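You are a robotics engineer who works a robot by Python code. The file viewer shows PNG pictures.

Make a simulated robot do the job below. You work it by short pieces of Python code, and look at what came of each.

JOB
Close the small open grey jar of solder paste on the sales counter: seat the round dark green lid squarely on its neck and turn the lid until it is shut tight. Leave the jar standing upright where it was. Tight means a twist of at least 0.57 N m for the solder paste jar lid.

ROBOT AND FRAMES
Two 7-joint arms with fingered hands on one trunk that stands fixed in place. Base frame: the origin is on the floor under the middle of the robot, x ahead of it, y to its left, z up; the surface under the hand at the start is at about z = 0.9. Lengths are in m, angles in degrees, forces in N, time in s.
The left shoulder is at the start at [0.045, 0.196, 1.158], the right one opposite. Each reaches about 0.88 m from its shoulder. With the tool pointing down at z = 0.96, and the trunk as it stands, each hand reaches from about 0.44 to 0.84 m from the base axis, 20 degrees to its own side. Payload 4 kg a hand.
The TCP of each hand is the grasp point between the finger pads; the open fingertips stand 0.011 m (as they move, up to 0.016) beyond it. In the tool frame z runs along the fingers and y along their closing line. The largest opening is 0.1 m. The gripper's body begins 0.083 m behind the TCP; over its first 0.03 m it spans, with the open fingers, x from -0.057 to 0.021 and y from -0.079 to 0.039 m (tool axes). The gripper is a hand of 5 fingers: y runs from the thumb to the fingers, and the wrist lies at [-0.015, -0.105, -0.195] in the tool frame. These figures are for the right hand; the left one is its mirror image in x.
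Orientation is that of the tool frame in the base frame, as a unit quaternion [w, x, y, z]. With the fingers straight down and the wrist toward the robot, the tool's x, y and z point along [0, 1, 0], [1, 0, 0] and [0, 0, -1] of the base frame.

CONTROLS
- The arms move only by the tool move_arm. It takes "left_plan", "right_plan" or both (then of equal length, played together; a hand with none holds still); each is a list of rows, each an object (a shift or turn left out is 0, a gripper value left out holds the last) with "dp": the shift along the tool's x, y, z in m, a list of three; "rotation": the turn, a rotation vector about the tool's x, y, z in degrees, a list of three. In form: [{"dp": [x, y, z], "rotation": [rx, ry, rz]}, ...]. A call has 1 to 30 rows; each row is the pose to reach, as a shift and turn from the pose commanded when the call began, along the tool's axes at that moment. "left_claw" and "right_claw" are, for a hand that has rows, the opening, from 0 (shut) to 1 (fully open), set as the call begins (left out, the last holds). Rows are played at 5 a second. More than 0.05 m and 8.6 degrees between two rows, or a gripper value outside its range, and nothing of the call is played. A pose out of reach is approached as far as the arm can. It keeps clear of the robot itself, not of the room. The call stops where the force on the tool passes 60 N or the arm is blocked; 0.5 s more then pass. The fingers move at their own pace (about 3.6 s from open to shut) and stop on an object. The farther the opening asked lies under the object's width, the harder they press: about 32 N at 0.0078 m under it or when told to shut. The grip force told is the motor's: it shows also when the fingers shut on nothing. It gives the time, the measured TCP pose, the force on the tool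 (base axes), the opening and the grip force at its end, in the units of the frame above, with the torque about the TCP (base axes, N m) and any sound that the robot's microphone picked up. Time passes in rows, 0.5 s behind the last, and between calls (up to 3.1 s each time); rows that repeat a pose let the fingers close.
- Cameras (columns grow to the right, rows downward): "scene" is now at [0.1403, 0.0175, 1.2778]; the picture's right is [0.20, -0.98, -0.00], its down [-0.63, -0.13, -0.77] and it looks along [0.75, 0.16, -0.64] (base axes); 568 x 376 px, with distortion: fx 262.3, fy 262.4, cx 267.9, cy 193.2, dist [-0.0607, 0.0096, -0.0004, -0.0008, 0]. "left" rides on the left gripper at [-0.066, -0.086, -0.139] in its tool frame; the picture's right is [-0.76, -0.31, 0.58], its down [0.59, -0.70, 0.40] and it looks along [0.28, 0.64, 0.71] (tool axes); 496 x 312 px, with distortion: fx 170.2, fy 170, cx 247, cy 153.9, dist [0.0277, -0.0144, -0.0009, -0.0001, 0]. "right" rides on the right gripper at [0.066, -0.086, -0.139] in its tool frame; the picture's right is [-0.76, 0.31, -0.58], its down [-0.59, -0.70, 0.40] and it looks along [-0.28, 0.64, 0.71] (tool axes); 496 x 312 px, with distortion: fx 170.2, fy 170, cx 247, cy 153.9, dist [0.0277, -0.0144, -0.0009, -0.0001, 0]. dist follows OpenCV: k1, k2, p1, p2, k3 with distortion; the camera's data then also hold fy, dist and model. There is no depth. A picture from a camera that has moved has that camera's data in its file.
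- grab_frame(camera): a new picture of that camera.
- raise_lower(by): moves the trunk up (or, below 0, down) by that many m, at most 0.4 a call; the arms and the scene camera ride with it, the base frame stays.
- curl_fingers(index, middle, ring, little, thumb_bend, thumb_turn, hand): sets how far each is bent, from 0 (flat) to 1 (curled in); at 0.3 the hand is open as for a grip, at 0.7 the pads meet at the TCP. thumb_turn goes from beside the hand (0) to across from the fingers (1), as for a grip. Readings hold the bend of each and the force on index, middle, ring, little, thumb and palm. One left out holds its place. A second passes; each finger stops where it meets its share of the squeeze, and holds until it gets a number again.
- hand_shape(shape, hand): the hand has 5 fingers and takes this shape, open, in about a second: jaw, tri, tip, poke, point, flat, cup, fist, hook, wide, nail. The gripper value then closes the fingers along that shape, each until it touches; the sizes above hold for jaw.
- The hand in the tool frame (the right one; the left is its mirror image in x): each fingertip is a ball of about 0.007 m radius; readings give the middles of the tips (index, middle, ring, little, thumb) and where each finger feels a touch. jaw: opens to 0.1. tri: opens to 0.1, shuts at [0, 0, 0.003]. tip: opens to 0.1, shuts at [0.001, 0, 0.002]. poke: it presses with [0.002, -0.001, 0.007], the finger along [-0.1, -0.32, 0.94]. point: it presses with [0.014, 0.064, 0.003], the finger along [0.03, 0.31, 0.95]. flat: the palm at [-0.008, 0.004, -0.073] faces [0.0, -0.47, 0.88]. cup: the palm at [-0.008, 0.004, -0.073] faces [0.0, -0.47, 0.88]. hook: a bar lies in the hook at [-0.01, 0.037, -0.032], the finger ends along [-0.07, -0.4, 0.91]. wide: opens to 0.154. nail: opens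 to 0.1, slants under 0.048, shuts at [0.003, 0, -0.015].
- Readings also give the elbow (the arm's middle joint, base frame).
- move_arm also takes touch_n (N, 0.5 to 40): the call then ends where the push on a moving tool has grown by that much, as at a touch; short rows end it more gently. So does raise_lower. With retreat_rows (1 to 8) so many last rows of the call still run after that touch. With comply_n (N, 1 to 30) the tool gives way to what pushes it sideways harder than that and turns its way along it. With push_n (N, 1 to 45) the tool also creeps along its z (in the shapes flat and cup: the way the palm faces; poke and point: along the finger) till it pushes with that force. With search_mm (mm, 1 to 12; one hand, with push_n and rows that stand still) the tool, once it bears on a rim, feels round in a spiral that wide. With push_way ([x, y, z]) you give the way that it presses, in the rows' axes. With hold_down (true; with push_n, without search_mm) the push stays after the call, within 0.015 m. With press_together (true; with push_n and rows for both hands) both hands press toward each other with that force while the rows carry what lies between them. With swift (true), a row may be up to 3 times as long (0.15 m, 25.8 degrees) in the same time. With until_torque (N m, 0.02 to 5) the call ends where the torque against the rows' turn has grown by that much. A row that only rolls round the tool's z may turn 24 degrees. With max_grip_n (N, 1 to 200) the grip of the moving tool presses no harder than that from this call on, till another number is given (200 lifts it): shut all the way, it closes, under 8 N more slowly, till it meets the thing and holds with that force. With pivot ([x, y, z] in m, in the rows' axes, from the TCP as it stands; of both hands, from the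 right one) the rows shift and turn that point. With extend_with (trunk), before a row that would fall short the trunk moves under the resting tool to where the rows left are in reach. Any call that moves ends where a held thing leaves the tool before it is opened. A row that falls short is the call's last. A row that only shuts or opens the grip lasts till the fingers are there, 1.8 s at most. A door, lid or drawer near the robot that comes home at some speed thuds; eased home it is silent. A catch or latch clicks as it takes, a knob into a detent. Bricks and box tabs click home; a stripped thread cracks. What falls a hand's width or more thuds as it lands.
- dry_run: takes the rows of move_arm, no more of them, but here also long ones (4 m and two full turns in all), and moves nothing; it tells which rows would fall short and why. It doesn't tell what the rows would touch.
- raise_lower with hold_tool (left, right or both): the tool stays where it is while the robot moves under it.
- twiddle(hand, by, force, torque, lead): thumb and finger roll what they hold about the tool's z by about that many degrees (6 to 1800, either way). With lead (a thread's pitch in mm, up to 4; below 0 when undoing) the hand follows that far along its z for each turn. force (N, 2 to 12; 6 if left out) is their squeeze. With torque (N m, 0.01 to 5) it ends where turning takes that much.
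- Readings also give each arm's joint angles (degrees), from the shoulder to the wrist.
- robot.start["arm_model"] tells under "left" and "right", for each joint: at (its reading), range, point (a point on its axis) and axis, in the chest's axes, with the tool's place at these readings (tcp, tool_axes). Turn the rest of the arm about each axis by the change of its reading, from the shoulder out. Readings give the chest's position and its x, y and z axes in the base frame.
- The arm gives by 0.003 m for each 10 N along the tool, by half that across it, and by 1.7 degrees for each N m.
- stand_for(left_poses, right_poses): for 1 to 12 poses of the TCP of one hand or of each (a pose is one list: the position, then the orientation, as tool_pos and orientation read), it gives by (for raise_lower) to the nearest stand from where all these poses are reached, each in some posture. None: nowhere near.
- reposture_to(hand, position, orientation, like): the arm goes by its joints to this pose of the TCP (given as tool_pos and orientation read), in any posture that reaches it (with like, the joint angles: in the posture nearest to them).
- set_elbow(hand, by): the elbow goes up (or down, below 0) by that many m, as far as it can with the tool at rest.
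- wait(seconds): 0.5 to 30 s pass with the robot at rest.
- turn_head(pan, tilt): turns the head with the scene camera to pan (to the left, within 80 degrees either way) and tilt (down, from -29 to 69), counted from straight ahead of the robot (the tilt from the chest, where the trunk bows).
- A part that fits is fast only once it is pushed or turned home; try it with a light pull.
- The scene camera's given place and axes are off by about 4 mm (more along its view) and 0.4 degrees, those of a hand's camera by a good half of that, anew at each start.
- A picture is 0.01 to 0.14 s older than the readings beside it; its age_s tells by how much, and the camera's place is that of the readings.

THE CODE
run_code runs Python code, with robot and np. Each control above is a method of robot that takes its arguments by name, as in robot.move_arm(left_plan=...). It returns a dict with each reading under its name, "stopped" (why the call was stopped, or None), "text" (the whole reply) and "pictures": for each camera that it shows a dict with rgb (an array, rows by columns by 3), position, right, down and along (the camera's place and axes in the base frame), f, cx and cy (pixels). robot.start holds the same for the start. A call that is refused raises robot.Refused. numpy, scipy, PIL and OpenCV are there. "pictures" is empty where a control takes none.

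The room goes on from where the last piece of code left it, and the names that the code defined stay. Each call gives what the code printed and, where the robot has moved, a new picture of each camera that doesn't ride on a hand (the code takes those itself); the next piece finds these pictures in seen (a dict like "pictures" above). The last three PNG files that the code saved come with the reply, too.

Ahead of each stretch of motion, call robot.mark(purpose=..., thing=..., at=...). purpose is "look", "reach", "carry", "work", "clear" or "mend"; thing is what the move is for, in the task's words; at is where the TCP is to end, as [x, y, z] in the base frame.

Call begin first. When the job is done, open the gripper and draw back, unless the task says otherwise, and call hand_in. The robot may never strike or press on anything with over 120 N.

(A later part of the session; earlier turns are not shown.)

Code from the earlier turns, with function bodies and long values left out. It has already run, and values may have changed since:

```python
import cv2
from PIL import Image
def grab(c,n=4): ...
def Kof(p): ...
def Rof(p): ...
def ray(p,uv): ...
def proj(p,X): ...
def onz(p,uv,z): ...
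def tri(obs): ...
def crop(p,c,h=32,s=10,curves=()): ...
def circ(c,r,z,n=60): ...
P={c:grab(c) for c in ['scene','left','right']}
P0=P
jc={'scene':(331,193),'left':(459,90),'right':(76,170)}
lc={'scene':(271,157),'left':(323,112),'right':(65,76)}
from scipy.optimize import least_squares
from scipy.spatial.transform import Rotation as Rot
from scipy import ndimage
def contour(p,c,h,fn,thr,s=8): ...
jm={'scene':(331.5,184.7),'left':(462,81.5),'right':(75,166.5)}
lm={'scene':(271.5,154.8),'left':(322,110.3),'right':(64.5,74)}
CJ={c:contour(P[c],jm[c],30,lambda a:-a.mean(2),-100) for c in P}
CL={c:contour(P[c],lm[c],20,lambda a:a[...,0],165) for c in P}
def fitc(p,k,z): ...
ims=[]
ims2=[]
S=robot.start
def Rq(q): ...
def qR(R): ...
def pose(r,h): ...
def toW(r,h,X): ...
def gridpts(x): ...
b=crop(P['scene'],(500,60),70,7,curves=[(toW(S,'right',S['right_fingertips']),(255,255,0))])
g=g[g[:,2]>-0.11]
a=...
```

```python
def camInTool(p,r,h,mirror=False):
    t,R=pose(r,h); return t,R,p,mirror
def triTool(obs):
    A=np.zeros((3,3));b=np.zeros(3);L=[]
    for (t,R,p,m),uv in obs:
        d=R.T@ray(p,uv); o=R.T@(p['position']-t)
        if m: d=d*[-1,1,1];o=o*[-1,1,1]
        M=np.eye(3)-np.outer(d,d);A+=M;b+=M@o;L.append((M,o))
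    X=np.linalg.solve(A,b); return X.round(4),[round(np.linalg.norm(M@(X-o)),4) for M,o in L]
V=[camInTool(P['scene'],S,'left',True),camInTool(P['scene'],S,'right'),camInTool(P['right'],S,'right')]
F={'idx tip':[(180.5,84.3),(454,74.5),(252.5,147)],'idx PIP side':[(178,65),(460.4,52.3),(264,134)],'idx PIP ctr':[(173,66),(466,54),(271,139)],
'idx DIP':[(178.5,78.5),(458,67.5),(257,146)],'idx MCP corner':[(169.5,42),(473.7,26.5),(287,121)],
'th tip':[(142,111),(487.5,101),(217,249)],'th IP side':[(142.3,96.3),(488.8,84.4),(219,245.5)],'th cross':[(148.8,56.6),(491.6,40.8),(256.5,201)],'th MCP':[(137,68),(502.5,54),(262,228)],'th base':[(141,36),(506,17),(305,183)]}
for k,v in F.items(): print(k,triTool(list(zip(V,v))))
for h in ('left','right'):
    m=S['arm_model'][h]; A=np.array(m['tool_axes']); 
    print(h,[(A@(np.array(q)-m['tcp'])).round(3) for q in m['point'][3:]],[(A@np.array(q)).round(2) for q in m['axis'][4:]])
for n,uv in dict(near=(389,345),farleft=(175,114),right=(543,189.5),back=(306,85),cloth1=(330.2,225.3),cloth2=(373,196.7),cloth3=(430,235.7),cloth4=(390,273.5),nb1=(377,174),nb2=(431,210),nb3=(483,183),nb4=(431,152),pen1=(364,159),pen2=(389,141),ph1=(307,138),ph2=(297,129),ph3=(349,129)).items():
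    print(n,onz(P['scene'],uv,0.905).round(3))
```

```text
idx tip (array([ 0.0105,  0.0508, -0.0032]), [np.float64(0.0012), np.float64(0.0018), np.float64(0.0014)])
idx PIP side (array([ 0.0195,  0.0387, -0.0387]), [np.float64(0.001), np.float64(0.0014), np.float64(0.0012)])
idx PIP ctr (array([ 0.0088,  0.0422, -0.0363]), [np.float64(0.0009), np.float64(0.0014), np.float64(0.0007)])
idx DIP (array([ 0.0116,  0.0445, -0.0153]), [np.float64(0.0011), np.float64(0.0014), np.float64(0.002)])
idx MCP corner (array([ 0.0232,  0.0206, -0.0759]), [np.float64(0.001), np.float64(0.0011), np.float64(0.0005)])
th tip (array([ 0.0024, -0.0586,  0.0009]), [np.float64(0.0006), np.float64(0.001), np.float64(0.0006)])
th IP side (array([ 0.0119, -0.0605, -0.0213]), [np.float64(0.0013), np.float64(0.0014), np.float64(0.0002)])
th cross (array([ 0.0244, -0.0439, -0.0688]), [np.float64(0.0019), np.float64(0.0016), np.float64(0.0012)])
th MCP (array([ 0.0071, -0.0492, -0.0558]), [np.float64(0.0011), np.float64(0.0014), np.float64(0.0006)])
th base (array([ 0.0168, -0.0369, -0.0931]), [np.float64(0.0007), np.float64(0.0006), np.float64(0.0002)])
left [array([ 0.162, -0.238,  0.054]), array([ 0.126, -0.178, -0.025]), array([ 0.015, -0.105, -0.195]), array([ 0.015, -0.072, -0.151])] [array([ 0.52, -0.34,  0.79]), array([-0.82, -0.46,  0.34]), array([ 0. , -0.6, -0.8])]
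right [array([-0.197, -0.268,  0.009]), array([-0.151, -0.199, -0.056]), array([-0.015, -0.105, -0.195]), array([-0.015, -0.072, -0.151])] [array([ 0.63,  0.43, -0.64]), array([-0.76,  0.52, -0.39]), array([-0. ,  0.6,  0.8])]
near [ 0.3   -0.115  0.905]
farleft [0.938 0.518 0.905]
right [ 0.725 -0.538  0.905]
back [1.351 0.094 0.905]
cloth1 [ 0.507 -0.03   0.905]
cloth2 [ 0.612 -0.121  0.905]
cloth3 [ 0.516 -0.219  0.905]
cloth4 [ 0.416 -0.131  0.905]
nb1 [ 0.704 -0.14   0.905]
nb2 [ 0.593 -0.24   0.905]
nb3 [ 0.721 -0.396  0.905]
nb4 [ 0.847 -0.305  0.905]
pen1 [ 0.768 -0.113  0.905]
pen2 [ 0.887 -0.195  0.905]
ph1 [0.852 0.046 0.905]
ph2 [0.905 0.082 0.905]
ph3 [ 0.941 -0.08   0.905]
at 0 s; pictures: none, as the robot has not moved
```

```python
A=np.array
def chain(pts,rs,step=0.004):
    out=[]
    for i in range(len(pts)-1):
        a,b=A(pts[i],float),A(pts[i+1],float); n=max(2,int(np.linalg.norm(b-a)/max(step,min(rs[i],rs[i+1])*.5))+1)
        for t in np.linspace(0,1,n): out.append(np.r_[a+(b-a)*t,rs[i]+(rs[i+1]-rs[i])*t])
    return out
MCP=A([[.013,.020,-.078],[-.008,.022,-.079],[-.028,.020,-.079],[-.047,.012,-.083]])
TX=[.006,-.011,-.028,-.043]; TZ=[.004,.007,.003,-.013]; FL=[.088,.092,.089,.075]
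def finger(i,st):
    m=MCP[i]
    if isinstance(st,str) and st=='flat':
        return chain([m,m+FL[i]*A([[.05,0,-.04,-.09][i],.86,.51])],[.011,.007])
    if isinstance(st,str) and st=='fist':
        k=FL[i]/.09; pip=m+k*A([0,0,.046]); dip=pip+k*A([0,-.022,.008]); return chain([m,pip,dip,dip+k*A([0,-.016,-.008])],[.011,.009,.008,.007])
    tip=A([TX[i],st,TZ[i]]) if np.isscalar(st) else A(st)
    return chain([m,m+(tip-m)*.53+[0,.006,0],tip],[.011,.009,.007])
def thumb(y):
    d=y+.058
    return chain([[.009,-.037,-.095],[.007,-.045+.25*d,-.07],[.005,-.049+.4*d,-.055],[.001,-.061+.77*d,-.019],[0,y,.005]],[.016,.017,.012,.0105,.008])
def palm():
    o=[]
    for m,hx in zip(MCP,[.004,-.01,-.024,-.038]): o+=chain([m,[hx,-.04,-.11]],[.012,.017])
    o+=chain([[-.015,-.06,-.135],[-.015,-.08,-.162],[-.015,-.105,-.195]],[.033,.035,.045])
    o+=chain([[.066,-.09,-.143],[.03,-.08,-.155]],[.02,.015])
    return o
def hand(fs,ty,left=False):
    o=palm()+thumb(ty)
    for i,s in enumerate(fs): o+=finger(i,s)
    o=A(o)
    if left:o[:,0]*=-1
    return o
def xf(H,R,t): return np.c_[H[:,:3]@R.T+t,H[:,3]]
from scipy.spatial.distance import cdist
def gap(H1,H2): return (cdist(H1[:,:3],H2[:,:3])-H1[:,3:4]-H2[:,3]).min()
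R0=A([[0,1,0],[1,0,0],[0,0,-1.]])
def Rz(a): return Rot.from_euler('z',a,degrees=True).as_matrix()
def Rdown(psi): return Rz(psi)@R0
def Rhold(e,rho,az):
    e,rho=np.radians([e,rho]); up=A([np.cos(e)*np.cos(rho),np.cos(e)*np.sin(rho),-np.sin(e)])
    f=A([0,0,1.])-up*up[2]; f/=np.linalg.norm(f)
    return Rz(az)@A([f,np.cross(up,f),up])
LH=[hand([.032,.031,'fist','fist'],-.033,True),hand([.038,.037,'fist','fist'],-.039,True)]
def holdpose(i,e,rho,az=0,back=0.002):
    R=Rhold(e,rho,az)
    for y in np.arange(.036,.01,-.0005):
        a=R@A([TX[i],y,TZ[i]]);b=R@A([0,-y,.005])
        if np.linalg.norm((a-b)[:2])<.064:break
    fs=['flat']*4;fs[i]=y
    H=xf(hand(fs,-y),R,0); t=-(a+b)/2-back*Rz(az)[:,0]; t[2]=.003-(H[:,2]-H[:,3]).min()
    return xf(H,np.eye(3),t),R,t,(a+t)[2],(b+t)[2],y
psis=np.arange(-180,180,10)
LW=[np.vstack([xf(H,Rdown(s),[0,0,.044]) for H in LH]) for s in psis]
for i in range(4):
    res=[]
    for e in range(18,42,3):
        for rho in range(0,50,5):
            H,R,t,ha,hb,y=holdpose(i,e,rho)
            if max(ha,hb)>.025 or abs(ha-hb)>.007: continue
            g=A([gap(H,L) for L in LW]); 
            w=A([min(np.roll(g,-k)[:13]) for k in range(36)]);k=w.argmax()
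            res.append((round(w[k],4),e,rho,round(ha,3),round(hb,3),psis[k],round(y,3),(g*1000).round().astype(int).tolist()))
    res.sort(reverse=True)
    for r in res[:2]: print(i,*r)
```

```text
1 -0.0003 24 15 0.016 0.012 -100 0.031 [5, 0, -5, -7, -6, -4, -5, -2, 1, 4, 7, 4, 2, 1, 2, 5, 10, 9, 4, 2, 0, -3, -6, -7, -5, -1, 2, 5, 3, 1, 2, 4, 3, 4, 7, 11]
1 -0.001 21 15 0.02 0.015 -100 0.031 [5, 0, -5, -9, -8, -5, -6, -4, -1, 1, 4, 2, 1, 0, 1, 5, 10, 11, 7, 4, 1, -3, -7, -8, -6, -3, 0, 2, 0, 0, 1, 3, 2, 3, 7, 11]
2 0.001 21 20 0.01 0.016 170 0.028 [5, 4, 2, 2, 3, 4, 5, 6, 8, 6, 3, 1, -1, -1, 1, 5, 10, 4, 0, -3, -5, -6, -5, -3, 0, 4, 2, 0, -2, -4, -5, -4, -3, -3, -1, 1]
2 -0.0017 24 20 0.01 0.015 -180 0.028 [2, 1, 1, 0, 2, 1, 2, 4, 6, 6, 3, 0, -2, -2, 0, 4, 7, 2, -3, -6, -8, -8, -8, -6, -3, 1, -2, -4, -6, -7, -8, -7, -6, -6, -4, -2]
3 -0.0131 24 30 0.01 0.017 -150 0.022 [-16, -13, -14, -13, -13, -13, -13, -12, -10, -7, -4, -3, -4, -4, -1, 0, -7, -12, -17, -19, -19, -21, -18, -18, -18, -16, -14, -17, -17, -15, -13, -11, -10, -12, -14, -13]
3 -0.0143 24 35 0.019 0.022 -150 0.021 [-18, -15, -15, -14, -13, -14, -14, -14, -13, -11, -8, -5, -7, -6, -2, -3, -9, -14, -19, -20, -19, -17, -17, -17, -19, -20, -17, -14, -17, -17, -13, -13, -14, -16, -17, -16]
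at 0 s; pictures: none, as the robot has not moved
```

```python
def RholdB(e,rho,az):
    e,rho=np.radians([e,rho]); up=A([-np.cos(e)*np.cos(rho),np.cos(e)*np.sin(rho),-np.sin(e)])
    f=A([0,0,1.])-up*up[2]; f/=np.linalg.norm(f)
    return Rz(az)@A([f,np.cross(up,f),up])
print(psis.tolist())
for oth in ('flat','fist'):
  for e,rho in [(10,0),(12,-5),(18,-10),(22,-10),(25,-10),(28,0)]:
    R=RholdB(e,rho,0); H=xf(hand([.032,oth,oth,oth],-.032),R,0)
    a=R@A([.006,.032,.004]);b=R@A([0,-.032,.005]); t=-(a+b)/2-[.002,0,0]; t[2]=.011-min(a[2],b[2])
    H=xf(H,np.eye(3),t); k=(H[:,2]-H[:,3]).argmin()
    print(oth,e,rho,'lowest',H[k].round(3),(A([gap(H,L) for L in LW])*1000).round().astype(int).tolist())
def fk(h,q,r=None,dz=0):
    r=r or S; m=S['arm_model'][h]; T=np.eye(3);t=np.zeros(3);pts=[]
    for i in range(7):
        p=A(m['point'][i]);ax=A(m['axis'][i]); pts.append(T@p+t)
        Ri=Rot.from_rotvec(ax/np.linalg.norm(ax)*np.radians(q[i]-m['at'][i])).as_matrix()
        t=t+T@(p-Ri@p);T=T@Ri
    C=A(r['chest axes']).T;c=A(r['chest position'])+[0,0,dz]
    return C@(T@A(m['tcp'])+t)+c,C@T@A(m['tool_axes']).T,A(pts)@C.T+c
def ik(h,p,R,q0,r=None,dz=0,ez=None):
    rg=A(S['arm_model'][h]['range'])
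    def f(q):
        a,b,pts=fk(h,q,r,dz); return np.r_[(a-p)*1000,Rot.from_matrix(b@R.T).as_rotvec()*200,(q-q0)*.003,0 if ez is None else (pts[3][2]-ez)*30]
    s=least_squares(f,np.clip(q0,rg[:,0]+.1,rg[:,1]-.1),bounds=(rg[:,0],rg[:,1]))
    return s.x,np.linalg.norm(s.fun[:6]),fk(h,s.x,r,dz)[2][3]
print(fk('left',S['left_joint angles'])[0],fk('right',S['right_joint angles'])[0])
np.set_printoptions(suppress=True,linewidth=200)
J=A([.577,-.027,.946])
for h in ('left','right'):
  for sg in (1,-1):
    q=A(S[h+'_joint angles'])
    for psi in range(0,200,25):
        q,err,el=ik(h,J,Rdown(sg*psi),q); print(h,sg*psi,q.round(),round(err,1),el.round(2))
```

```text
[-180, -170, -160, -150, -140, -130, -120, -110, -100, -90, -80, -70, -60, -50, -40, -30, -20, -10, 0, 10, 20, 30, 40, 50, 60, 70, 80, 90, 100, 110, 120, 130, 140, 150, 160, 170]
flat 10 0 lowest [-0.158 -0.09  -0.023  0.02 ] [15, 10, 6, 4, 2, 2, 3, 4, 5, 7, 8, 9, 10, 10, 10, 9, 10, 12, 15, 15, 12, 9, 6, 4, 2, 3, 4, 6, 7, 9, 9, 10, 12, 12, 14, 17]
flat 12 -5 lowest [-0.158 -0.095 -0.007  0.02 ] [12, 6, 2, -2, -4, -5, -3, -2, -1, 1, 2, 4, 6, 9, 9, 10, 11, 12, 15, 15, 10, 4, 0, -2, -4, -4, -2, 0, 2, 5, 8, 9, 11, 11, 13, 15]
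flat 18 -10 lowest [-0.157 -0.1    0.02   0.02 ] [10, 4, -1, -6, -9, -12, -10, -9, -9, -6, -4, -1, 1, 5, 6, 7, 7, 9, 11, 12, 6, 0, -4, -8, -11, -11, -8, -5, -3, 0, 4, 6, 8, 8, 9, 11]
flat 22 -10 lowest [-0.006  0.031  0.011  0.007] [10, 4, -1, -6, -10, -13, -11, -10, -10, -7, -4, -1, 1, 5, 3, 3, 3, 4, 7, 7, 3, -1, -5, -9, -11, -12, -9, -6, -3, 0, 3, 4, 6, 6, 7, 9]
flat 25 -10 lowest [-0.006  0.031  0.011  0.007] [10, 4, -2, -6, -9, -13, -12, -10, -11, -7, -4, -1, 2, 2, 0, -1, -2, 0, 2, 4, 0, -2, -6, -9, -12, -13, -9, -6, -4, -1, 2, 2, 5, 4, 6, 8]
flat 28 0 lowest [-0.004  0.032  0.011  0.007] [3, 4, 0, -3, -4, -4, -2, -2, 0, 3, 4, -1, -5, -8, -9, -9, -9, -7, -4, -6, -9, -10, -9, -8, -11, -13, -14, -13, -11, -8, -3, 1, 2, 3, 3, 3]
fist 10 0 lowest [-0.158 -0.09  -0.023  0.02 ] [-14, -15, -14, -14, -12, -7, -1, 4, 5, 7, 8, 7, 1, -6, -12, -17, -16, -16, -14, -14, -15, -14, -7, -7, -8, -8, -9, -8, -8, -9, -10, -13, -15, -13, -15, -15]
fist 12 -5 lowest [-0.158 -0.095 -0.007  0.02 ] [-15, -15, -16, -13, -12, -7, -3, -2, -1, 1, 2, 4, -2, -8, -15, -17, -19, -15, -12, -15, -15, -11, -9, -11, -12, -13, -11, -9, -10, -13, -15, -15, -14, -15, -15, -15]
fist 18 -10 lowest [-0.157 -0.1    0.02   0.02 ] [-15, -12, -13, -15, -13, -12, -10, -9, -9, -6, -4, -1, -6, -12, -17, -19, -14, -11, -9, -12, -13, -12, -13, -14, -15, -14, -12, -12, -15, -14, -14, -14, -15, -15, -14, -16]
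fist 22 -10 lowest [-0.006  0.031  0.011  0.007] [-13, -13, -9, -12, -14, -13, -11, -10, -10, -7, -4, -1, -8, -14, -19, -18, -13, -10, -8, -9, -12, -12, -13, -15, -15, -16, -16, -16, -15, -10, -15, -17, -14, -15, -16, -16]
fist 25 -10 lowest [-0.006  0.031  0.011  0.007] [-11, -13, -8, -11, -12, -13, -12, -10, -11, -7, -4, -3, -9, -14, -19, -19, -12, -9, -6, -8, -11, -12, -14, -13, -13, -15, -17, -17, -12, -12, -15, -16, -12, -16, -17, -14]
fist 28 0 lowest [-0.004  0.032  0.011  0.007] [-16, -13, -11, -12, -13, -10, -12, -9, -4, 1, 4, -1, -5, -9, -14, -19, -19, -13, -6, -8, -11, -14, -9, -11, -10, -10, -13, -19, -16, -16, -15, -16, -17, -15, -16, -15]
[0.51837148 0.27265368 1.13129129] [ 0.58849241 -0.20586444  1.15947915]
left 0 [  63.   11.  -53.   99.   24. -102.   55.] 0.0 [0.34 0.24 0.99]
left 25 [  66.    6.  -57.   93.   18. -115.   77.] 0.0 [0.35 0.2  1.01]
left 50 [  87.    5.  -82.   81.   48. -115.  116.] 0.0 [0.39 0.2  1.11]
left 75 [  96.   -2.  -95.   66.   69. -115.  138.] 0.0 [0.39 0.16 1.16]
left 100 [ 100.  -10. -106.   47.   89. -115.  153.] 0.0 [0.38 0.11 1.18]
left 125 [ 101.  -23. -140.   20.  129. -115.  158.] 0.7 [0.35 0.04 1.17]
left 150 [ 100.  -21. -147.   15.  147. -115.  172.] 26.6 [0.36 0.06 1.16]
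left 175 [  94.  -18. -147.    3.  153. -115.  172.] 93.9 [0.37 0.07 1.13]
left 0 [  63.   11.  -53.   99.   24. -102.   55.] 0.0 [0.34 0.24 0.99]
left -25 [ 62.  16. -50. 100.  38. -90.  33.] 0.0 [0.34 0.27 0.99]
left -50 [ 63.  18. -47.  94.  54. -83.   5.] 0.0 [0.34 0.28 1.  ]
left -75 [ 65.  16. -45.  84.  70. -85. -25.] 0.0 [0.35 0.27 1.01]
left -100 [ 69.  11. -44.  69.  81. -94. -54.] 0.0 [0.36 0.24 1.03]
left -125 [  76.    4.  -46.   51.   85. -105.  -81.] 0.0 [0.38 0.2  1.07]
left -150 [  86.   -6.  -53.   26.   86. -115. -114.] 0.0 [0.38 0.13 1.12]
left -175 [  97.  -16. -134.   11.  153. -115. -148.] 10.8 [0.37 0.08 1.15]
right 0 [ 70.  25. -62. 104.  37. -96.  62.] 0.0 [ 0.35 -0.32  1.04]
right 25 [ 70.  30. -60. 104.  49. -81.  37.] 0.0 [ 0.33 -0.34  1.04]
right 50 [ 69.  31. -57.  97.  65. -74.   6.] 0.0 [ 0.33 -0.35  1.04]
right 75 [ 69.  27. -53.  86.  81. -78. -27.] 0.0 [ 0.34 -0.33  1.04]
right 100 [ 73.  21. -52.  72.  92. -89. -56.] 0.0 [ 0.36 -0.3   1.05]
right 125 [  78.   13.  -54.   56.   96. -103.  -83.] 0.0 [ 0.38 -0.25  1.08]
right 150 [  84.    4.  -61.   38.   96. -115. -111.] 0.0 [ 0.39 -0.2   1.11]
right 175 [  99.   -9. -134.   18.  152. -115. -150.] 0.0 [ 0.38 -0.12  1.16]
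right 0 [ 70.  25. -62. 104.  37. -96.  62.] 0.0 [ 0.35 -0.32  1.04]
right -25 [  71.   17.  -63.   99.   29. -111.   82.] 0.0 [ 0.36 -0.27  1.03]
right -50 [  86.   14.  -81.   89.   48. -115.  115.] 0.0 [ 0.38 -0.25  1.11]
right -75 [  96.    8.  -95.   76.   69. -115.  139.] 0.0 [ 0.39 -0.21  1.16]
right -100 [ 100.    1. -104.   60.   88. -115.  156.] 0.0 [ 0.39 -0.17  1.19]
right -125 [ 103.   -6. -115.   42.  108. -115.  169.] 0.0 [ 0.38 -0.13  1.19]
right -150 [ 102.  -15. -147.   22.  146. -115.  172.] 14.8 [ 0.37 -0.09  1.18]
right -175 [  98.  -12. -147.   12.  153. -115.  172.] 82.9 [ 0.38 -0.11  1.15]
at 0 s; pictures: none, as the robot has not moved
```

```python
CMD={h:pose(S,h) for h in ('left','right')}
def rel(frm,p,R):
    p0,Rb=frm
    return {'dp':(Rb.T@(A(p)-p0)).tolist(),'rotation':np.degrees(Rot.from_matrix(Rb.T@R).as_rotvec()).tolist()}
ZT=0.904
H,Rh,th,ha,hb,y=holdpose(1,24,15,90); ph=th+[.577,-.027,ZT]; print(ph,Rh.round(2))
lp=[([.577,-.027,1.0],Rdown(0))]+[([.577,-.027,.948],Rdown(s)) for s in (40,0,-50,-90,-110,-135)]
rp=[(ph+[0,-.09,.05],Rh)]*4+[(ph,Rh)]*3
r=robot.dry_run(left_plan=[rel(CMD['left'],*x) for x in lp],right_plan=[rel(CMD['right'],*x) for x in rp]); print(r['text'])
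r=robot.dry_run(left_plan=[rel(CMD['left'],*x) for x in [([.717,.126,.97],Rdown(0)),([.717,.126,.917],Rdown(0))]]); print(r['text'])
r=robot.dry_run(left_plan=[rel(CMD['left'],*x) for x in [([.717,.126,.97],Rdown(20)),([.717,.126,.917],Rdown(20)),([.577,-.027,.98],Rdown(50)),([.577,-.027,.95],Rdown(50)),([.577,-.027,.95],Rdown(70)),([.577,-.027,.95],Rdown(90))]]); print(r['text'])
for az in (75,90,105):
    H,R_,t_,*_=holdpose(1,24,15,az)
    for ez in (None,1.0,1.05): print(az,ez,[np.round(x,2) for x in ik('right',t_+[.577,-.027,ZT],R_,A(S['right_joint angles']),ez=ez)])
```

```text
[ 0.5755765  -0.03232045  0.92514057] [[-0.26  0.97  0.  ]
 [ 0.39  0.11  0.91]
 [ 0.88  0.24 -0.41]]
every row is in reach
left fingertips at the last pose, as now bent (base frame): [[0.533, -0.063, 0.949], [0.543, -0.076, 0.945], [0.555, -0.089, 0.949], [0.569, -0.096, 0.97], [0.617, 0.013, 0.946]]
right fingertips at the last pose, as now bent (base frame): [[0.627, -0.025, 0.944], [0.634, -0.027, 0.927], [0.638, -0.038, 0.914], [0.638, -0.063, 0.908], [0.52, -0.036, 0.91]]
every row is in reach
left fingertips at the last pose, as now bent (base frame): [[0.771, 0.118, 0.918], [0.773, 0.135, 0.914], [0.774, 0.152, 0.918], [0.769, 0.167, 0.939], [0.658, 0.125, 0.915]]
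every row is in reach
left fingertips at the last pose, as now bent (base frame): [[0.582, 0.027, 0.951], [0.565, 0.029, 0.947], [0.548, 0.03, 0.951], [0.533, 0.025, 0.972], [0.576, -0.086, 0.948]]
75 None [array([ 20.35,  23.46, -19.95, 109.93,  47.34, -36.58,  47.67]), np.float64(0.0), array([ 0.16, -0.32,  0.86])]
75 1.0 [array([ 51.24,  49.88, -68.29, 109.92,  -5.06, -18.23, 131.4 ]), np.float64(0.0), array([ 0.23, -0.44,  1.  ])]
75 1.05 [array([ 66.99,  51.93, -88.45, 109.92, -27.55, -21.4 , 162.49]), np.float64(0.0), array([ 0.25, -0.45,  1.05])]
90 None [array([ 26.46,  23.85, -18.07,  99.28,  77.93, -44.93,  19.75]), np.float64(0.0), array([ 0.19, -0.33,  0.87])]
90 1.0 [array([ 52.21,  48.24, -64.27,  99.27, 110.71, -10.79,  14.31]), np.float64(0.0), array([ 0.24, -0.43,  1.  ])]
90 1.05 [array([ 63.61,  50.63, -80.15,  99.27, 164.  ,  -4.62, -32.77]), np.float64(0.03), array([ 0.25, -0.44,  1.04])]
105 None [array([ 33.49,  17.87, -12.71,  85.43,  90.02, -64.22,   2.28]), np.float64(0.0), array([ 0.23, -0.29,  0.88])]
105 1.0 [array([ 55.63,  43.16, -62.48,  85.41, 138.75, -32.98, -16.21]), np.float64(0.0), array([ 0.26, -0.41,  1.  ])]
105 1.05 [array([ 68.14,  46.  , -82.15,  85.41, 164.  , -28.11, -33.61]), np.float64(0.01), array([ 0.28, -0.42,  1.05])]
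at 0 s; pictures: scene
```

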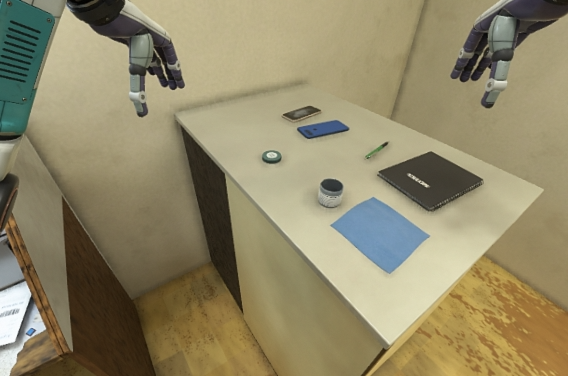

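```python
from scipy.spatial.transform import Slerp
LAST=S
def show(r,hs=('left','right')):
    global LAST; LAST=r
    print('t',r['time_s'],'stopped',r['stopped'])
    known=set(k for k in r)
    for line in r['text'].split('\n'):
        if line.startswith('left_') and 'left' not in hs: continue
        if line.startswith('right_') and 'right' not in hs: continue
        if line.startswith(('time_s','head','trunk travel','chest axes')): continue
        print('  ',line)
def bez(pts,t):
    pts=[A(p,float) for p in pts]
    while len(pts)>1: pts=[a+(b-a)*t for a,b in zip(pts,pts[1:])]
    return pts[0]
def ease(n,a=.25):
    u=(np.arange(n)+.5)/n; v=np.minimum(1,np.minimum(u,1-u)/a); return np.cumsum(v)/v.sum()
def path(h,ctrl,R,n):
    p0,Rb=pose(LAST,h); sl=Slerp([0,1],Rot.from_matrix([Rb,R]))
    ps=[(bez([p0]+list(ctrl),t),sl(min(t,1)).as_matrix()) for t in ease(n)]
    pr=[(p0,Rb)]+ps
    print(h,'max step',max(np.linalg.norm(a[0]-b[0]) for a,b in zip(pr,pr[1:])).round(3),max(np.degrees(Rot.from_matrix(a[1].T@b[1]).magnitude()) for a,b in zip(pr,pr[1:])).round(1))
    return [rel((p0,Rb),*x) for x in ps]
robot.mark(purpose='reach',thing='dark green lid',at=[.717,.126,.96])
r=robot.raise_lower(by=0.09,hold_tool='both'); print(r['stopped'],r['chest position'],r['chest axes'])
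r=robot.hand_shape(shape='tri',hand='left')
r=robot.curl_fingers(index=0,ring=0,little=0,middle=0.38,thumb_bend=0.38,hand='right'); show(r)
lp=path('left',[[.70,.14,1.06],[.717,.126,.96]],Rdown(15),14)
rp=path('right',[ph+[0,-.11,.09]],Rh,14)
print(robot.dry_run(left_plan=lp,right_plan=rp)['text'])
```

```text
None [0.0103, 0.0, 1.2495] [[0.9993, -0.0029, -0.0376], [0.0029, 1.0, 0.0002], [0.0376, -0.0003, 0.9993]]
t 4.3 stopped None
   left_tool_pos: [0.518, 0.2719, 1.1308]
   left_orientation: [0.0, 0.706, 0.708, -0.001]
   left_contact_force: [0.1, 0.3, 0.0]
   left_mean force: [-0.02, 0.06, -0.26]
   left_ft_torque: [-0.01, -0.01, -0.02]
   left_finger_gap: 0.0998
   left_gripper_force: 0.1
   left_shape: tri
   left_bend: [0.31, 0.3, 0.93, 0.96, 0.29, 0.98]
   left_finger forces: [0.1, 0.0, 0.0, 0.0, 0.0, 0.0]
   left_fingertips: [[-0.0084, 0.0555, 0.0002], [0.0093, 0.0566, 0.0046], [0.0245, -0.016, -0.0409], [0.034, -0.016, -0.0482], [0.0, -0.0572, 0.0037]]
   left_joint angles: [52.4, 48.7, -22.0, 116.4, 51.7, -103.4, 34.9]
   left_elbow: [0.2288, 0.4471, 1.1186]
   right_tool_pos: [0.5883, -0.2072, 1.1591]
   right_orientation: [-0.001, 0.707, 0.707, 0.0]
   right_contact_force: [0.3, 0.8, 1.2]
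   right_mean force: [0.01, -0.01, 0.44]
   right_ft_torque: [0.02, -0.01, 0.02]
   right_finger_gap: 0.1267
   right_gripper_force: 0.1
   right_shape: fingers
   right_bend: [0.02, 0.38, 0.04, 0.0, 0.12, 1.0]
   right_finger forces: [0.0, 0.0, 0.0, 0.1, 0.0, 0.0]
   right_fingertips: [[0.0121, 0.09, -0.0253], [-0.0109, 0.0468, 0.0043], [-0.0318, 0.089, -0.0209], [-0.0538, 0.0712, -0.0377], [0.0026, -0.0477, 0.0035]]
   right_joint angles: [76.3, 44.0, -49.4, 101.7, 55.4, -95.1, 42.7]
   right_elbow: [0.2863, -0.4203, 1.1974]
   chest position: [0.0111, 0.0008, 1.2492]
left max step 0.039 1.4
right max step 0.015 6.4
every row is in reach
left fingertips at the last pose, as now bent (base frame): [[0.772, 0.132, 0.96], [0.77, 0.149, 0.956], [0.695, 0.145, 1.001], [0.693, 0.155, 1.008], [0.661, 0.111, 0.957]]
right fingertips at the last pose, as now bent (base frame): [[0.659, -0.15, 1.058], [0.624, -0.138, 1.015], [0.67, -0.164, 1.017], [0.659, -0.19, 1.001], [0.528, -0.143, 1.005]]
at 4 s; pictures: scene
```

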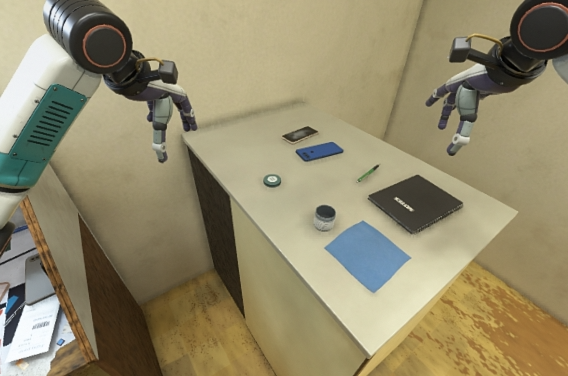

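```python
P1={c:grab(c) for c in ['scene','left','right']}; S1=LAST
r=robot.move_arm(left_plan=lp,right_plan=rp,left_claw=0.66); show(r)
P2={c:grab(c) for c in ['scene','left','right']}; S2=r
def save(P,s=3):
    for c in P: Image.fromarray(P[c]['rgb']).resize((P[c]['rgb'].shape[1]*s,P[c]['rgb'].shape[0]*s),Image.LANCZOS).save(f'{c}.png')
save(P2)
```

```text
t 8.1 stopped None
   left_tool_pos: [0.7173, 0.1265, 0.9607]
   left_orientation: [-0.001, 0.609, 0.793, 0.001]
   left_contact_force: [0.3, -0.2, 0.4]
   left_ft_torque: [0.01, 0.03, -0.01]
   left_finger_gap: 0.0657
   left_gripper_force: 0.0
   left_shape: tri
   left_bend: [0.43, 0.44, 0.93, 0.96, 0.45, 0.99]
   left_finger forces: [0.1, 0.1, 0.0, 0.1, 0.0, 0.0]
   left_fingertips: [[-0.0089, 0.04, 0.0038], [0.0092, 0.0395, 0.0039], [0.0245, -0.016, -0.0409], [0.0335, -0.0162, -0.0497], [0.0003, -0.0403, 0.0028]]
   left_joint angles: [61.4, 13.6, -44.0, 63.8, 18.4, -78.8, 45.3]
   left_elbow: [0.3332, 0.2568, 1.0936]
   right_tool_pos: [0.5759, -0.1413, 1.0154]
   right_orientation: [-0.332, 0.51, 0.666, 0.431]
   right_contact_force: [-0.3, 0.2, 0.6]
   right_ft_torque: [-0.02, 0.0, -0.02]
   right_finger_gap: 0.1386
   right_gripper_force: 0.1
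   right_shape: fingers
   right_bend: [0.0, 0.38, 0.0, 0.0, 0.21, 1.0]
   right_finger forces: [0.0, 0.0, 0.0, 0.0, 0.0, 0.0]
   right_fingertips: [[0.0121, 0.0921, -0.0268], [-0.0109, 0.0468, 0.0043], [-0.0327, 0.0937, -0.0259], [-0.0538, 0.0712, -0.0377], [-0.0007, -0.0578, 0.0037]]
   right_joint angles: [27.1, 40.3, -21.3, 91.2, 105.9, -42.5, 3.6]
   right_elbow: [0.1701, -0.4117, 1.0183]
   left joints allow a turn about the tool's z of: [80.0, -50.0]
   right joints allow a turn about the tool's z of: [170.0, -90.0]
   chest position: [0.0113, 0.0008, 1.2492]
at 8 s; pictures: scene, scene.png, left.png, right.png
```

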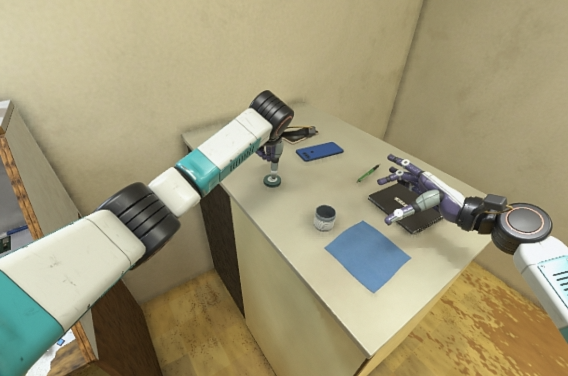

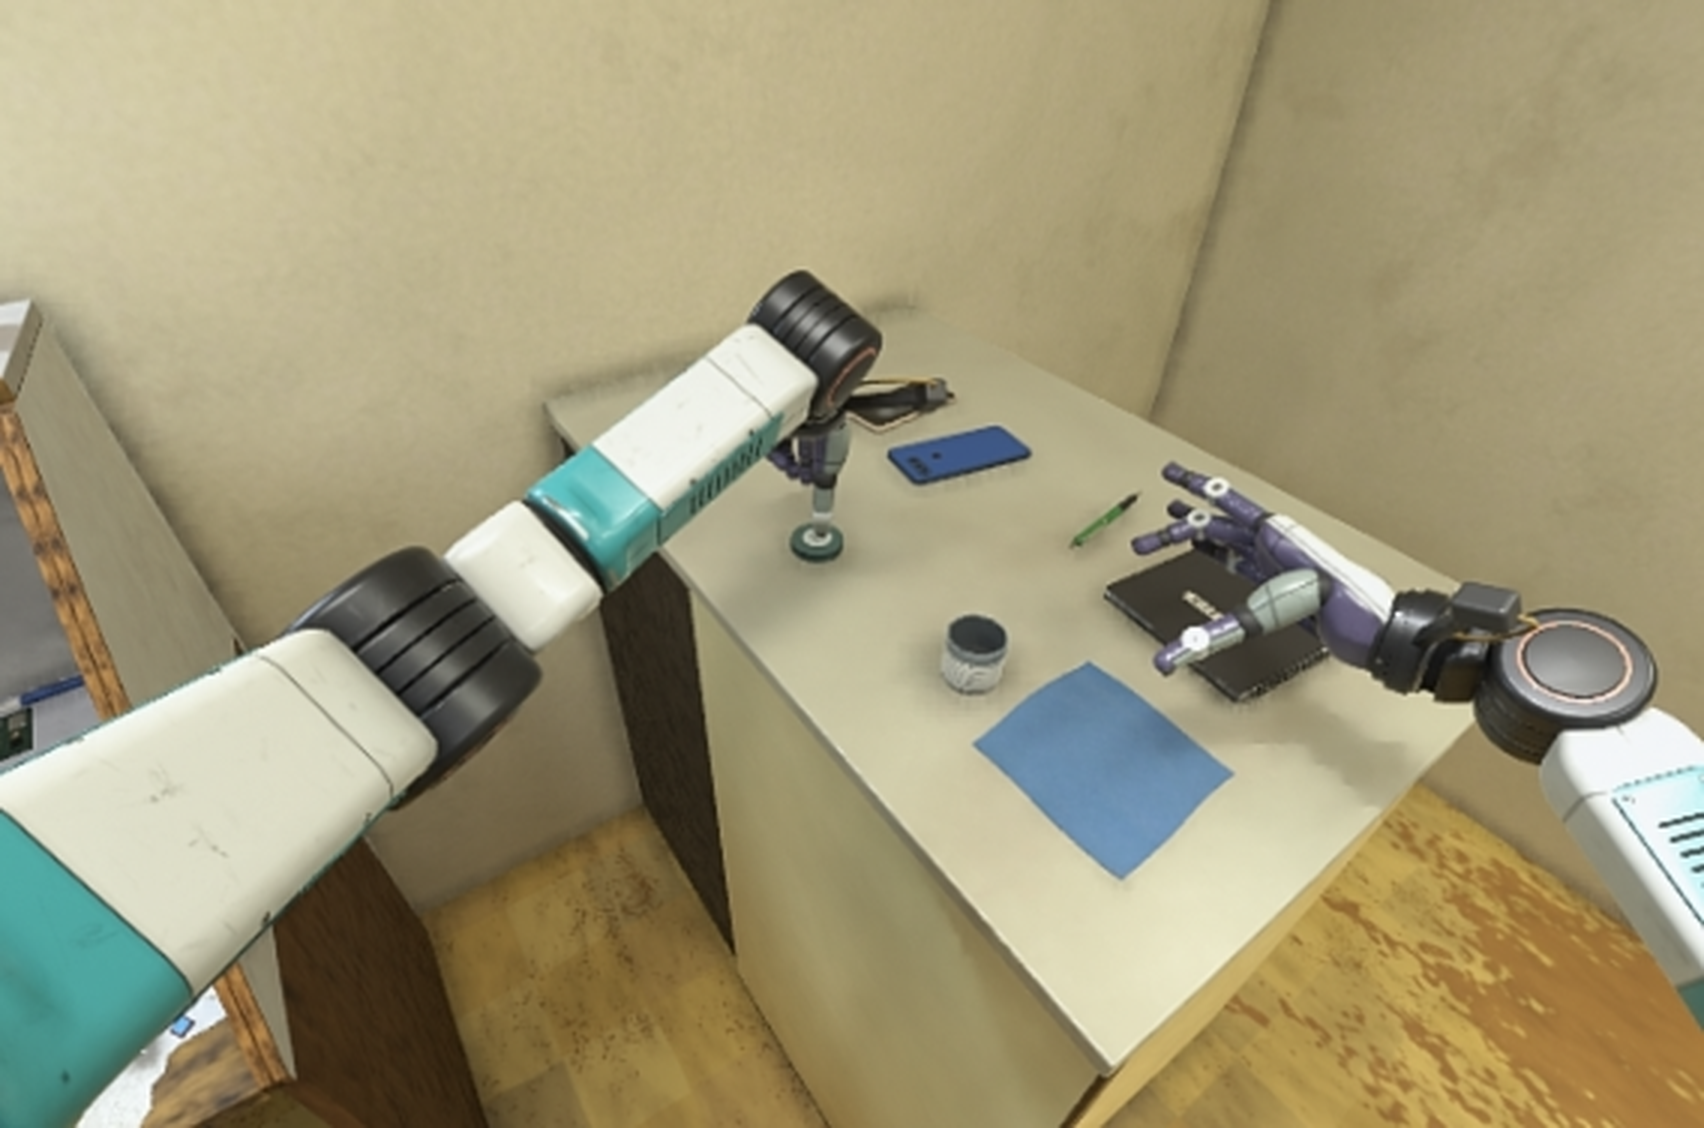

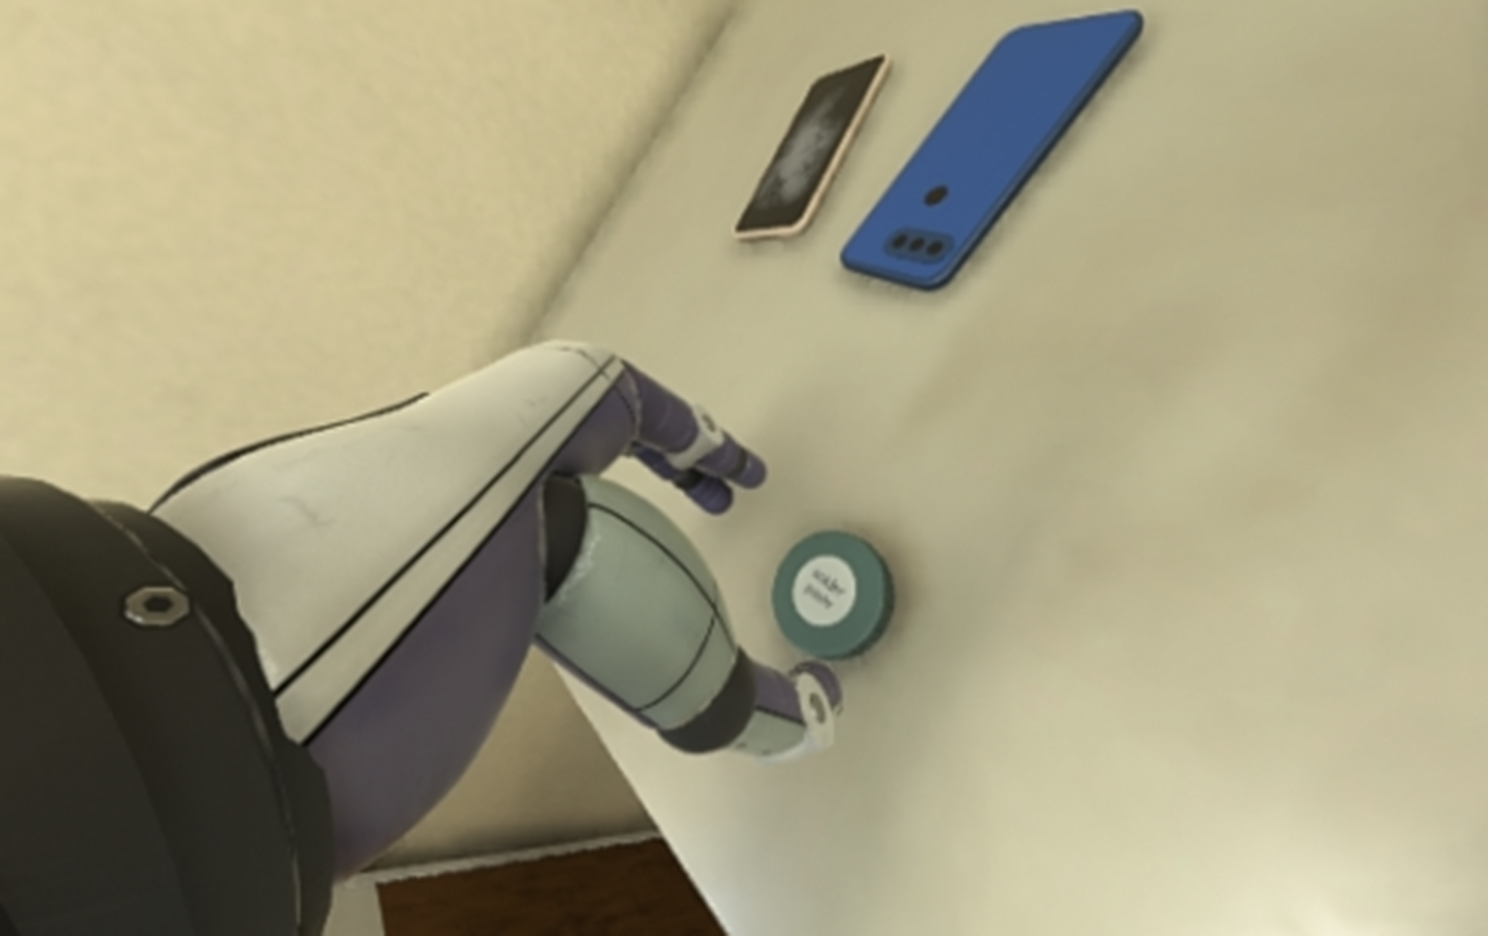

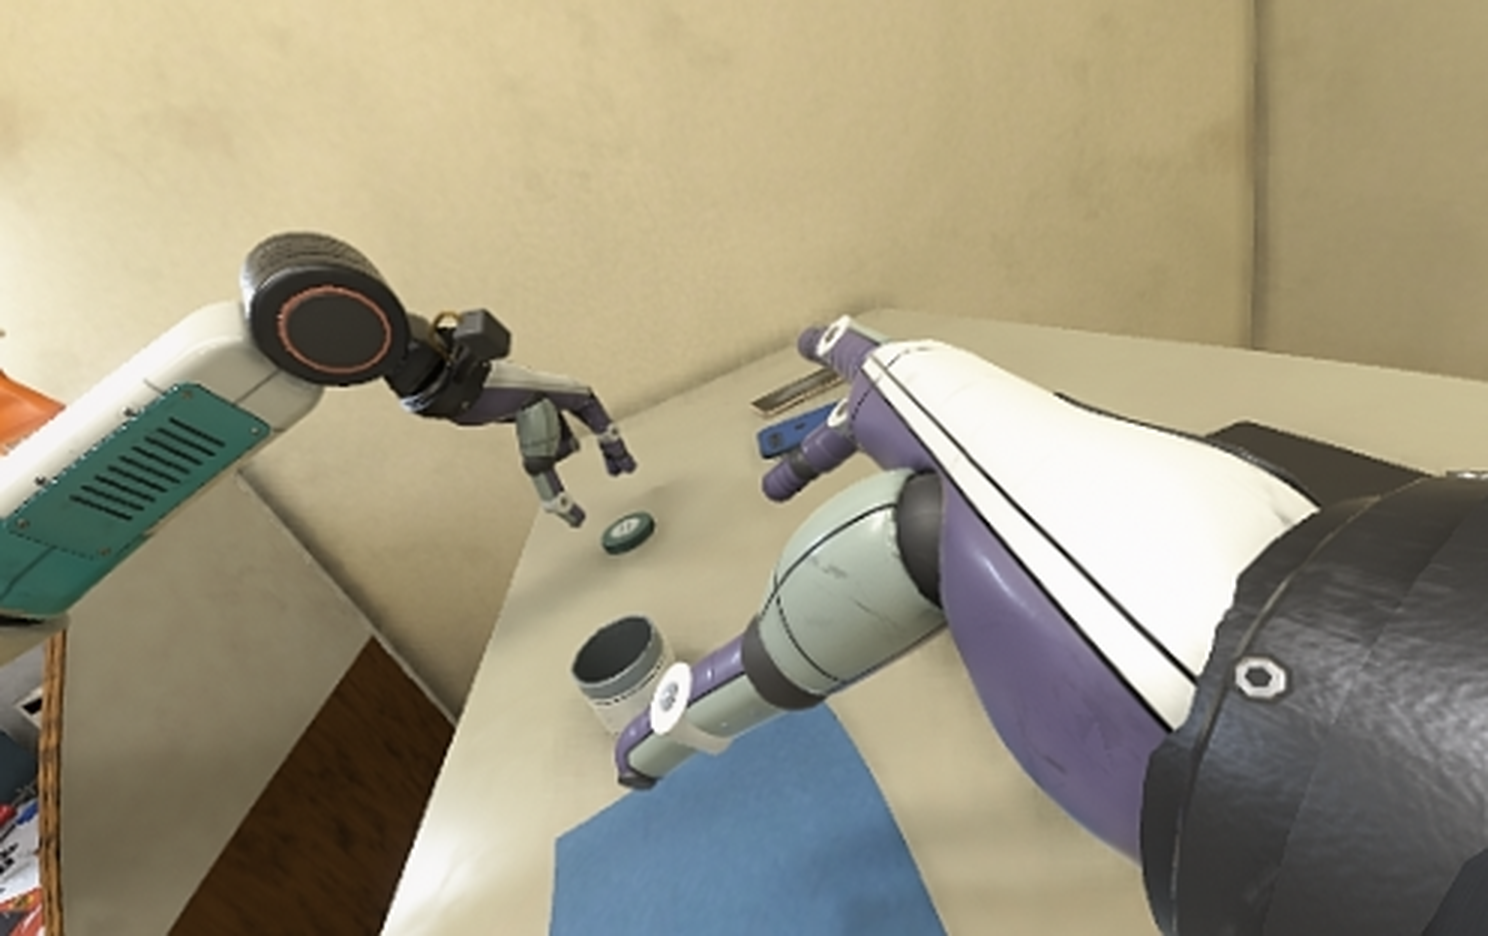

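```python
def adj(p,x):
    q=dict(p); R=Rof(p); q['position']=p['position']+R.T@x[:3]
    R2=Rot.from_rotvec(x[3:]).as_matrix()@R; q['right'],q['down'],q['along']=R2; return q
def rays(p,k):
    x=cv2.undistortPoints(A(k,float).reshape(-1,1,2),Kof(p),A(p['dist'],float))[:,0]
    return np.c_[x,np.ones(len(x))]@Rof(p)
def ctrpix(p,k,z): 
    c,r,s=fitc(p,k,z); return proj(p,[c[0],c[1],z])[0],r,s
OBS=[]
for i,PP in enumerate((P0,P1,P2)):
    for c,p in PP.items():
        if not(i==2 and c=='scene'):
            u=proj(p,[.717,.126,.914])[0]
            k=contour(p,u,24,lambda a:ndimage.gaussian_filter(a[...,0],2),145 if i==2 else 160); o=ctrpix(p,k,.914); OBS.append(('lid',c,p,o[0],.2)); print(i,c,'lid',np.round(np.hstack(o),4))
        if not(i==2 and c=='left'):
            u=proj(p,[.577,-.027,.947])[0]
            k=contour(p,u,30,lambda a:-a.mean(2),-105); o=ctrpix(p,k,.946); OBS.append(('jar',c,p,o[0],.3)); print(i,c,'jar',np.round(np.hstack(o),4))
OBS+=[('dot','scene',P0['scene'],A([314.7,128.8]),.5),('dot','left',P0['left'],A([316.7,55]),.5),('dot','right',P0['right'],A([166,75]),.5),('dot','left',P2['left'],A([311.5,64.7]),.5),('dot','scene',P2['scene'],A([311.7,151.3]),.5),('dot','right',P2['right'],A([266.3,141.3]),.5)]
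OBS+=[('c1','scene',P0['scene'],A([330,225.2]),.7),('c1','right',P0['right'],A([37.8,215]),.7),('c1','right',P2['right'],A([185,279.3]),.7),('c1','scene',P2['scene'],A([324,247.7]),.7)]
X0={'lid':[.717,.126,.914],'jar':[.577,-.027,.946],'dot':[.9,.03,.913],'c1':[.507,-.03,.905]}
CI={'scene':0,'left':1,'right':2}
def BA():
    names=list(X0)
    def f(x):
        res=[]
        for o in OBS:
            n,c,p,u,s=o[:5]; X=x[18+3*names.index(n):][:3]
            if len(o)>5: X=o[5][0]+o[5][1]@X
            res+=list((proj(adj(p,x[6*CI[c]:][:6]),X)[0]-u)/s)
        sg=np.r_[.004,.004,.006,[.007]*3,([.0024]*3+[.004]*3)*2]
        return np.r_[res,x[:18]/sg]
    s=least_squares(f,np.r_[np.zeros(18),np.ravel([X0[n] for n in names])],x_scale=.001,diff_step=None)
    sd=np.sqrt(np.diag(np.linalg.inv(s.jac.T@s.jac)))
    print('res',s.fun.round(1))
    for c in CI: print(c,(s.x[6*CI[c]:][:3]*1000).round(1),np.degrees(s.x[6*CI[c]+3:][:3]).round(2))
    out={}
    for i,n in enumerate(names): out[n]=s.x[18+3*i:][:3]; print(n,out[n].round(4),sd[18+3*i:][:3].round(4))
    return {c:s.x[6*CI[c]:][:6] for c in CI},out
CAL,XE=BA()
pl=adj(P2['left'],CAL['left']);pr=adj(P2['right'],CAL['right']);L=XE['lid'];J=XE['jar']
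a=crop(pl,(265,195),48,8,curves=[(circ(L,.025,L[2]-.001),(255,0,0)),(circ(L,.025,L[2]-.011),(0,0,255)),(toW(S2,'left',S2['left_fingertips']),(255,255,0))])
b=crop(pr,(205,190),48,8,curves=[(circ(L,.025,L[2]-.001,30),(255,0,0)),(circ(L,.025,L[2]-.011,30),(0,0,255)),(circ(J,.0232,J[2]),(255,0,0)),(circ(J,.0232,J[2]-.009),(0,255,0)),(toW(S2,'left',S2['left_fingertips']),(255,255,0))])
Image.fromarray(np.hstack([a,b])).save('a.png')
```

```text
0 scene lid [271.3059 154.6055   0.014    0.0005]
0 scene jar [331.6136 184.7985   0.0219   0.0005]
0 left lid [321.4677 110.6349   0.0142   0.0002]
0 left jar [461.0937  81.0464   0.0217   0.0003]
0 right lid [64.5388 74.0572  0.0138  0.0001]
0 right jar [ 75.2673 166.4521   0.022    0.0003]
1 scene lid [271.8664 178.6086   0.0138   0.0004]
1 scene jar [325.3063 211.218    0.0222   0.0006]
1 left lid [321.4535 110.6593   0.0139   0.0002]
1 left jar [460.9722  81.1404   0.022    0.0004]
1 right lid [64.7247 73.8034  0.0138  0.0002]
1 right jar [ 75.5298 166.0371   0.022    0.0003]
2 scene jar [325.3185 211.2125   0.0218   0.0005]
2 left lid [274.0006 196.099    0.0135   0.0001]
2 right lid [207.9518 175.3226   0.0131   0.0005]
2 right jar [204.6447 217.3193   0.0241   0.0041]
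res [-0.2 -0.3 -0.5  0.7  0.3 -0.1 -0.5  0.4 -0.1 -0.4  0.5  1.2  0.3 -0.5  0.3  0.3  0.3 -0.1 -0.1  0.3 -0.4 -0.6 -0.   1.1  0.5  0.5  0.1  0.1  1.4  1.1 -0.7 -2.9 -0.6 -0.2 -0.  -0.9 -0.5  0.1 -0.3
 -0.8 -0.1  0.1  0.2  2.1  0.1 -0.6  0.  -0.6 -0.   0.8 -0.1 -0.2  0.   1.5 -0.5  0.3 -0.1 -0.5  0.2  0.3  1.3 -0.6  0.9 -0.9  1.1  0.1 -0.4  0.2  0.3  1.5]
scene [ 0.1  5.9 -2.9] [ 0.1  -0.04 -0.18]
left [0.5 0.8 3.2] [-0.14  0.22 -0.2 ]
right [ 2.6  0.2 -1. ] [0.05 0.08 0.33]
lid [0.7202 0.1276 0.9083] [0.0015 0.0013 0.0013]
jar [ 0.5783 -0.027   0.9395] [0.0015 0.0014 0.0013]
dot [0.8999 0.0254 0.9064] [0.0025 0.0013 0.0019]
c1 [ 0.5052 -0.0322  0.8973] [0.0017 0.0016 0.0017]
at 8 s; pictures: a.png
```

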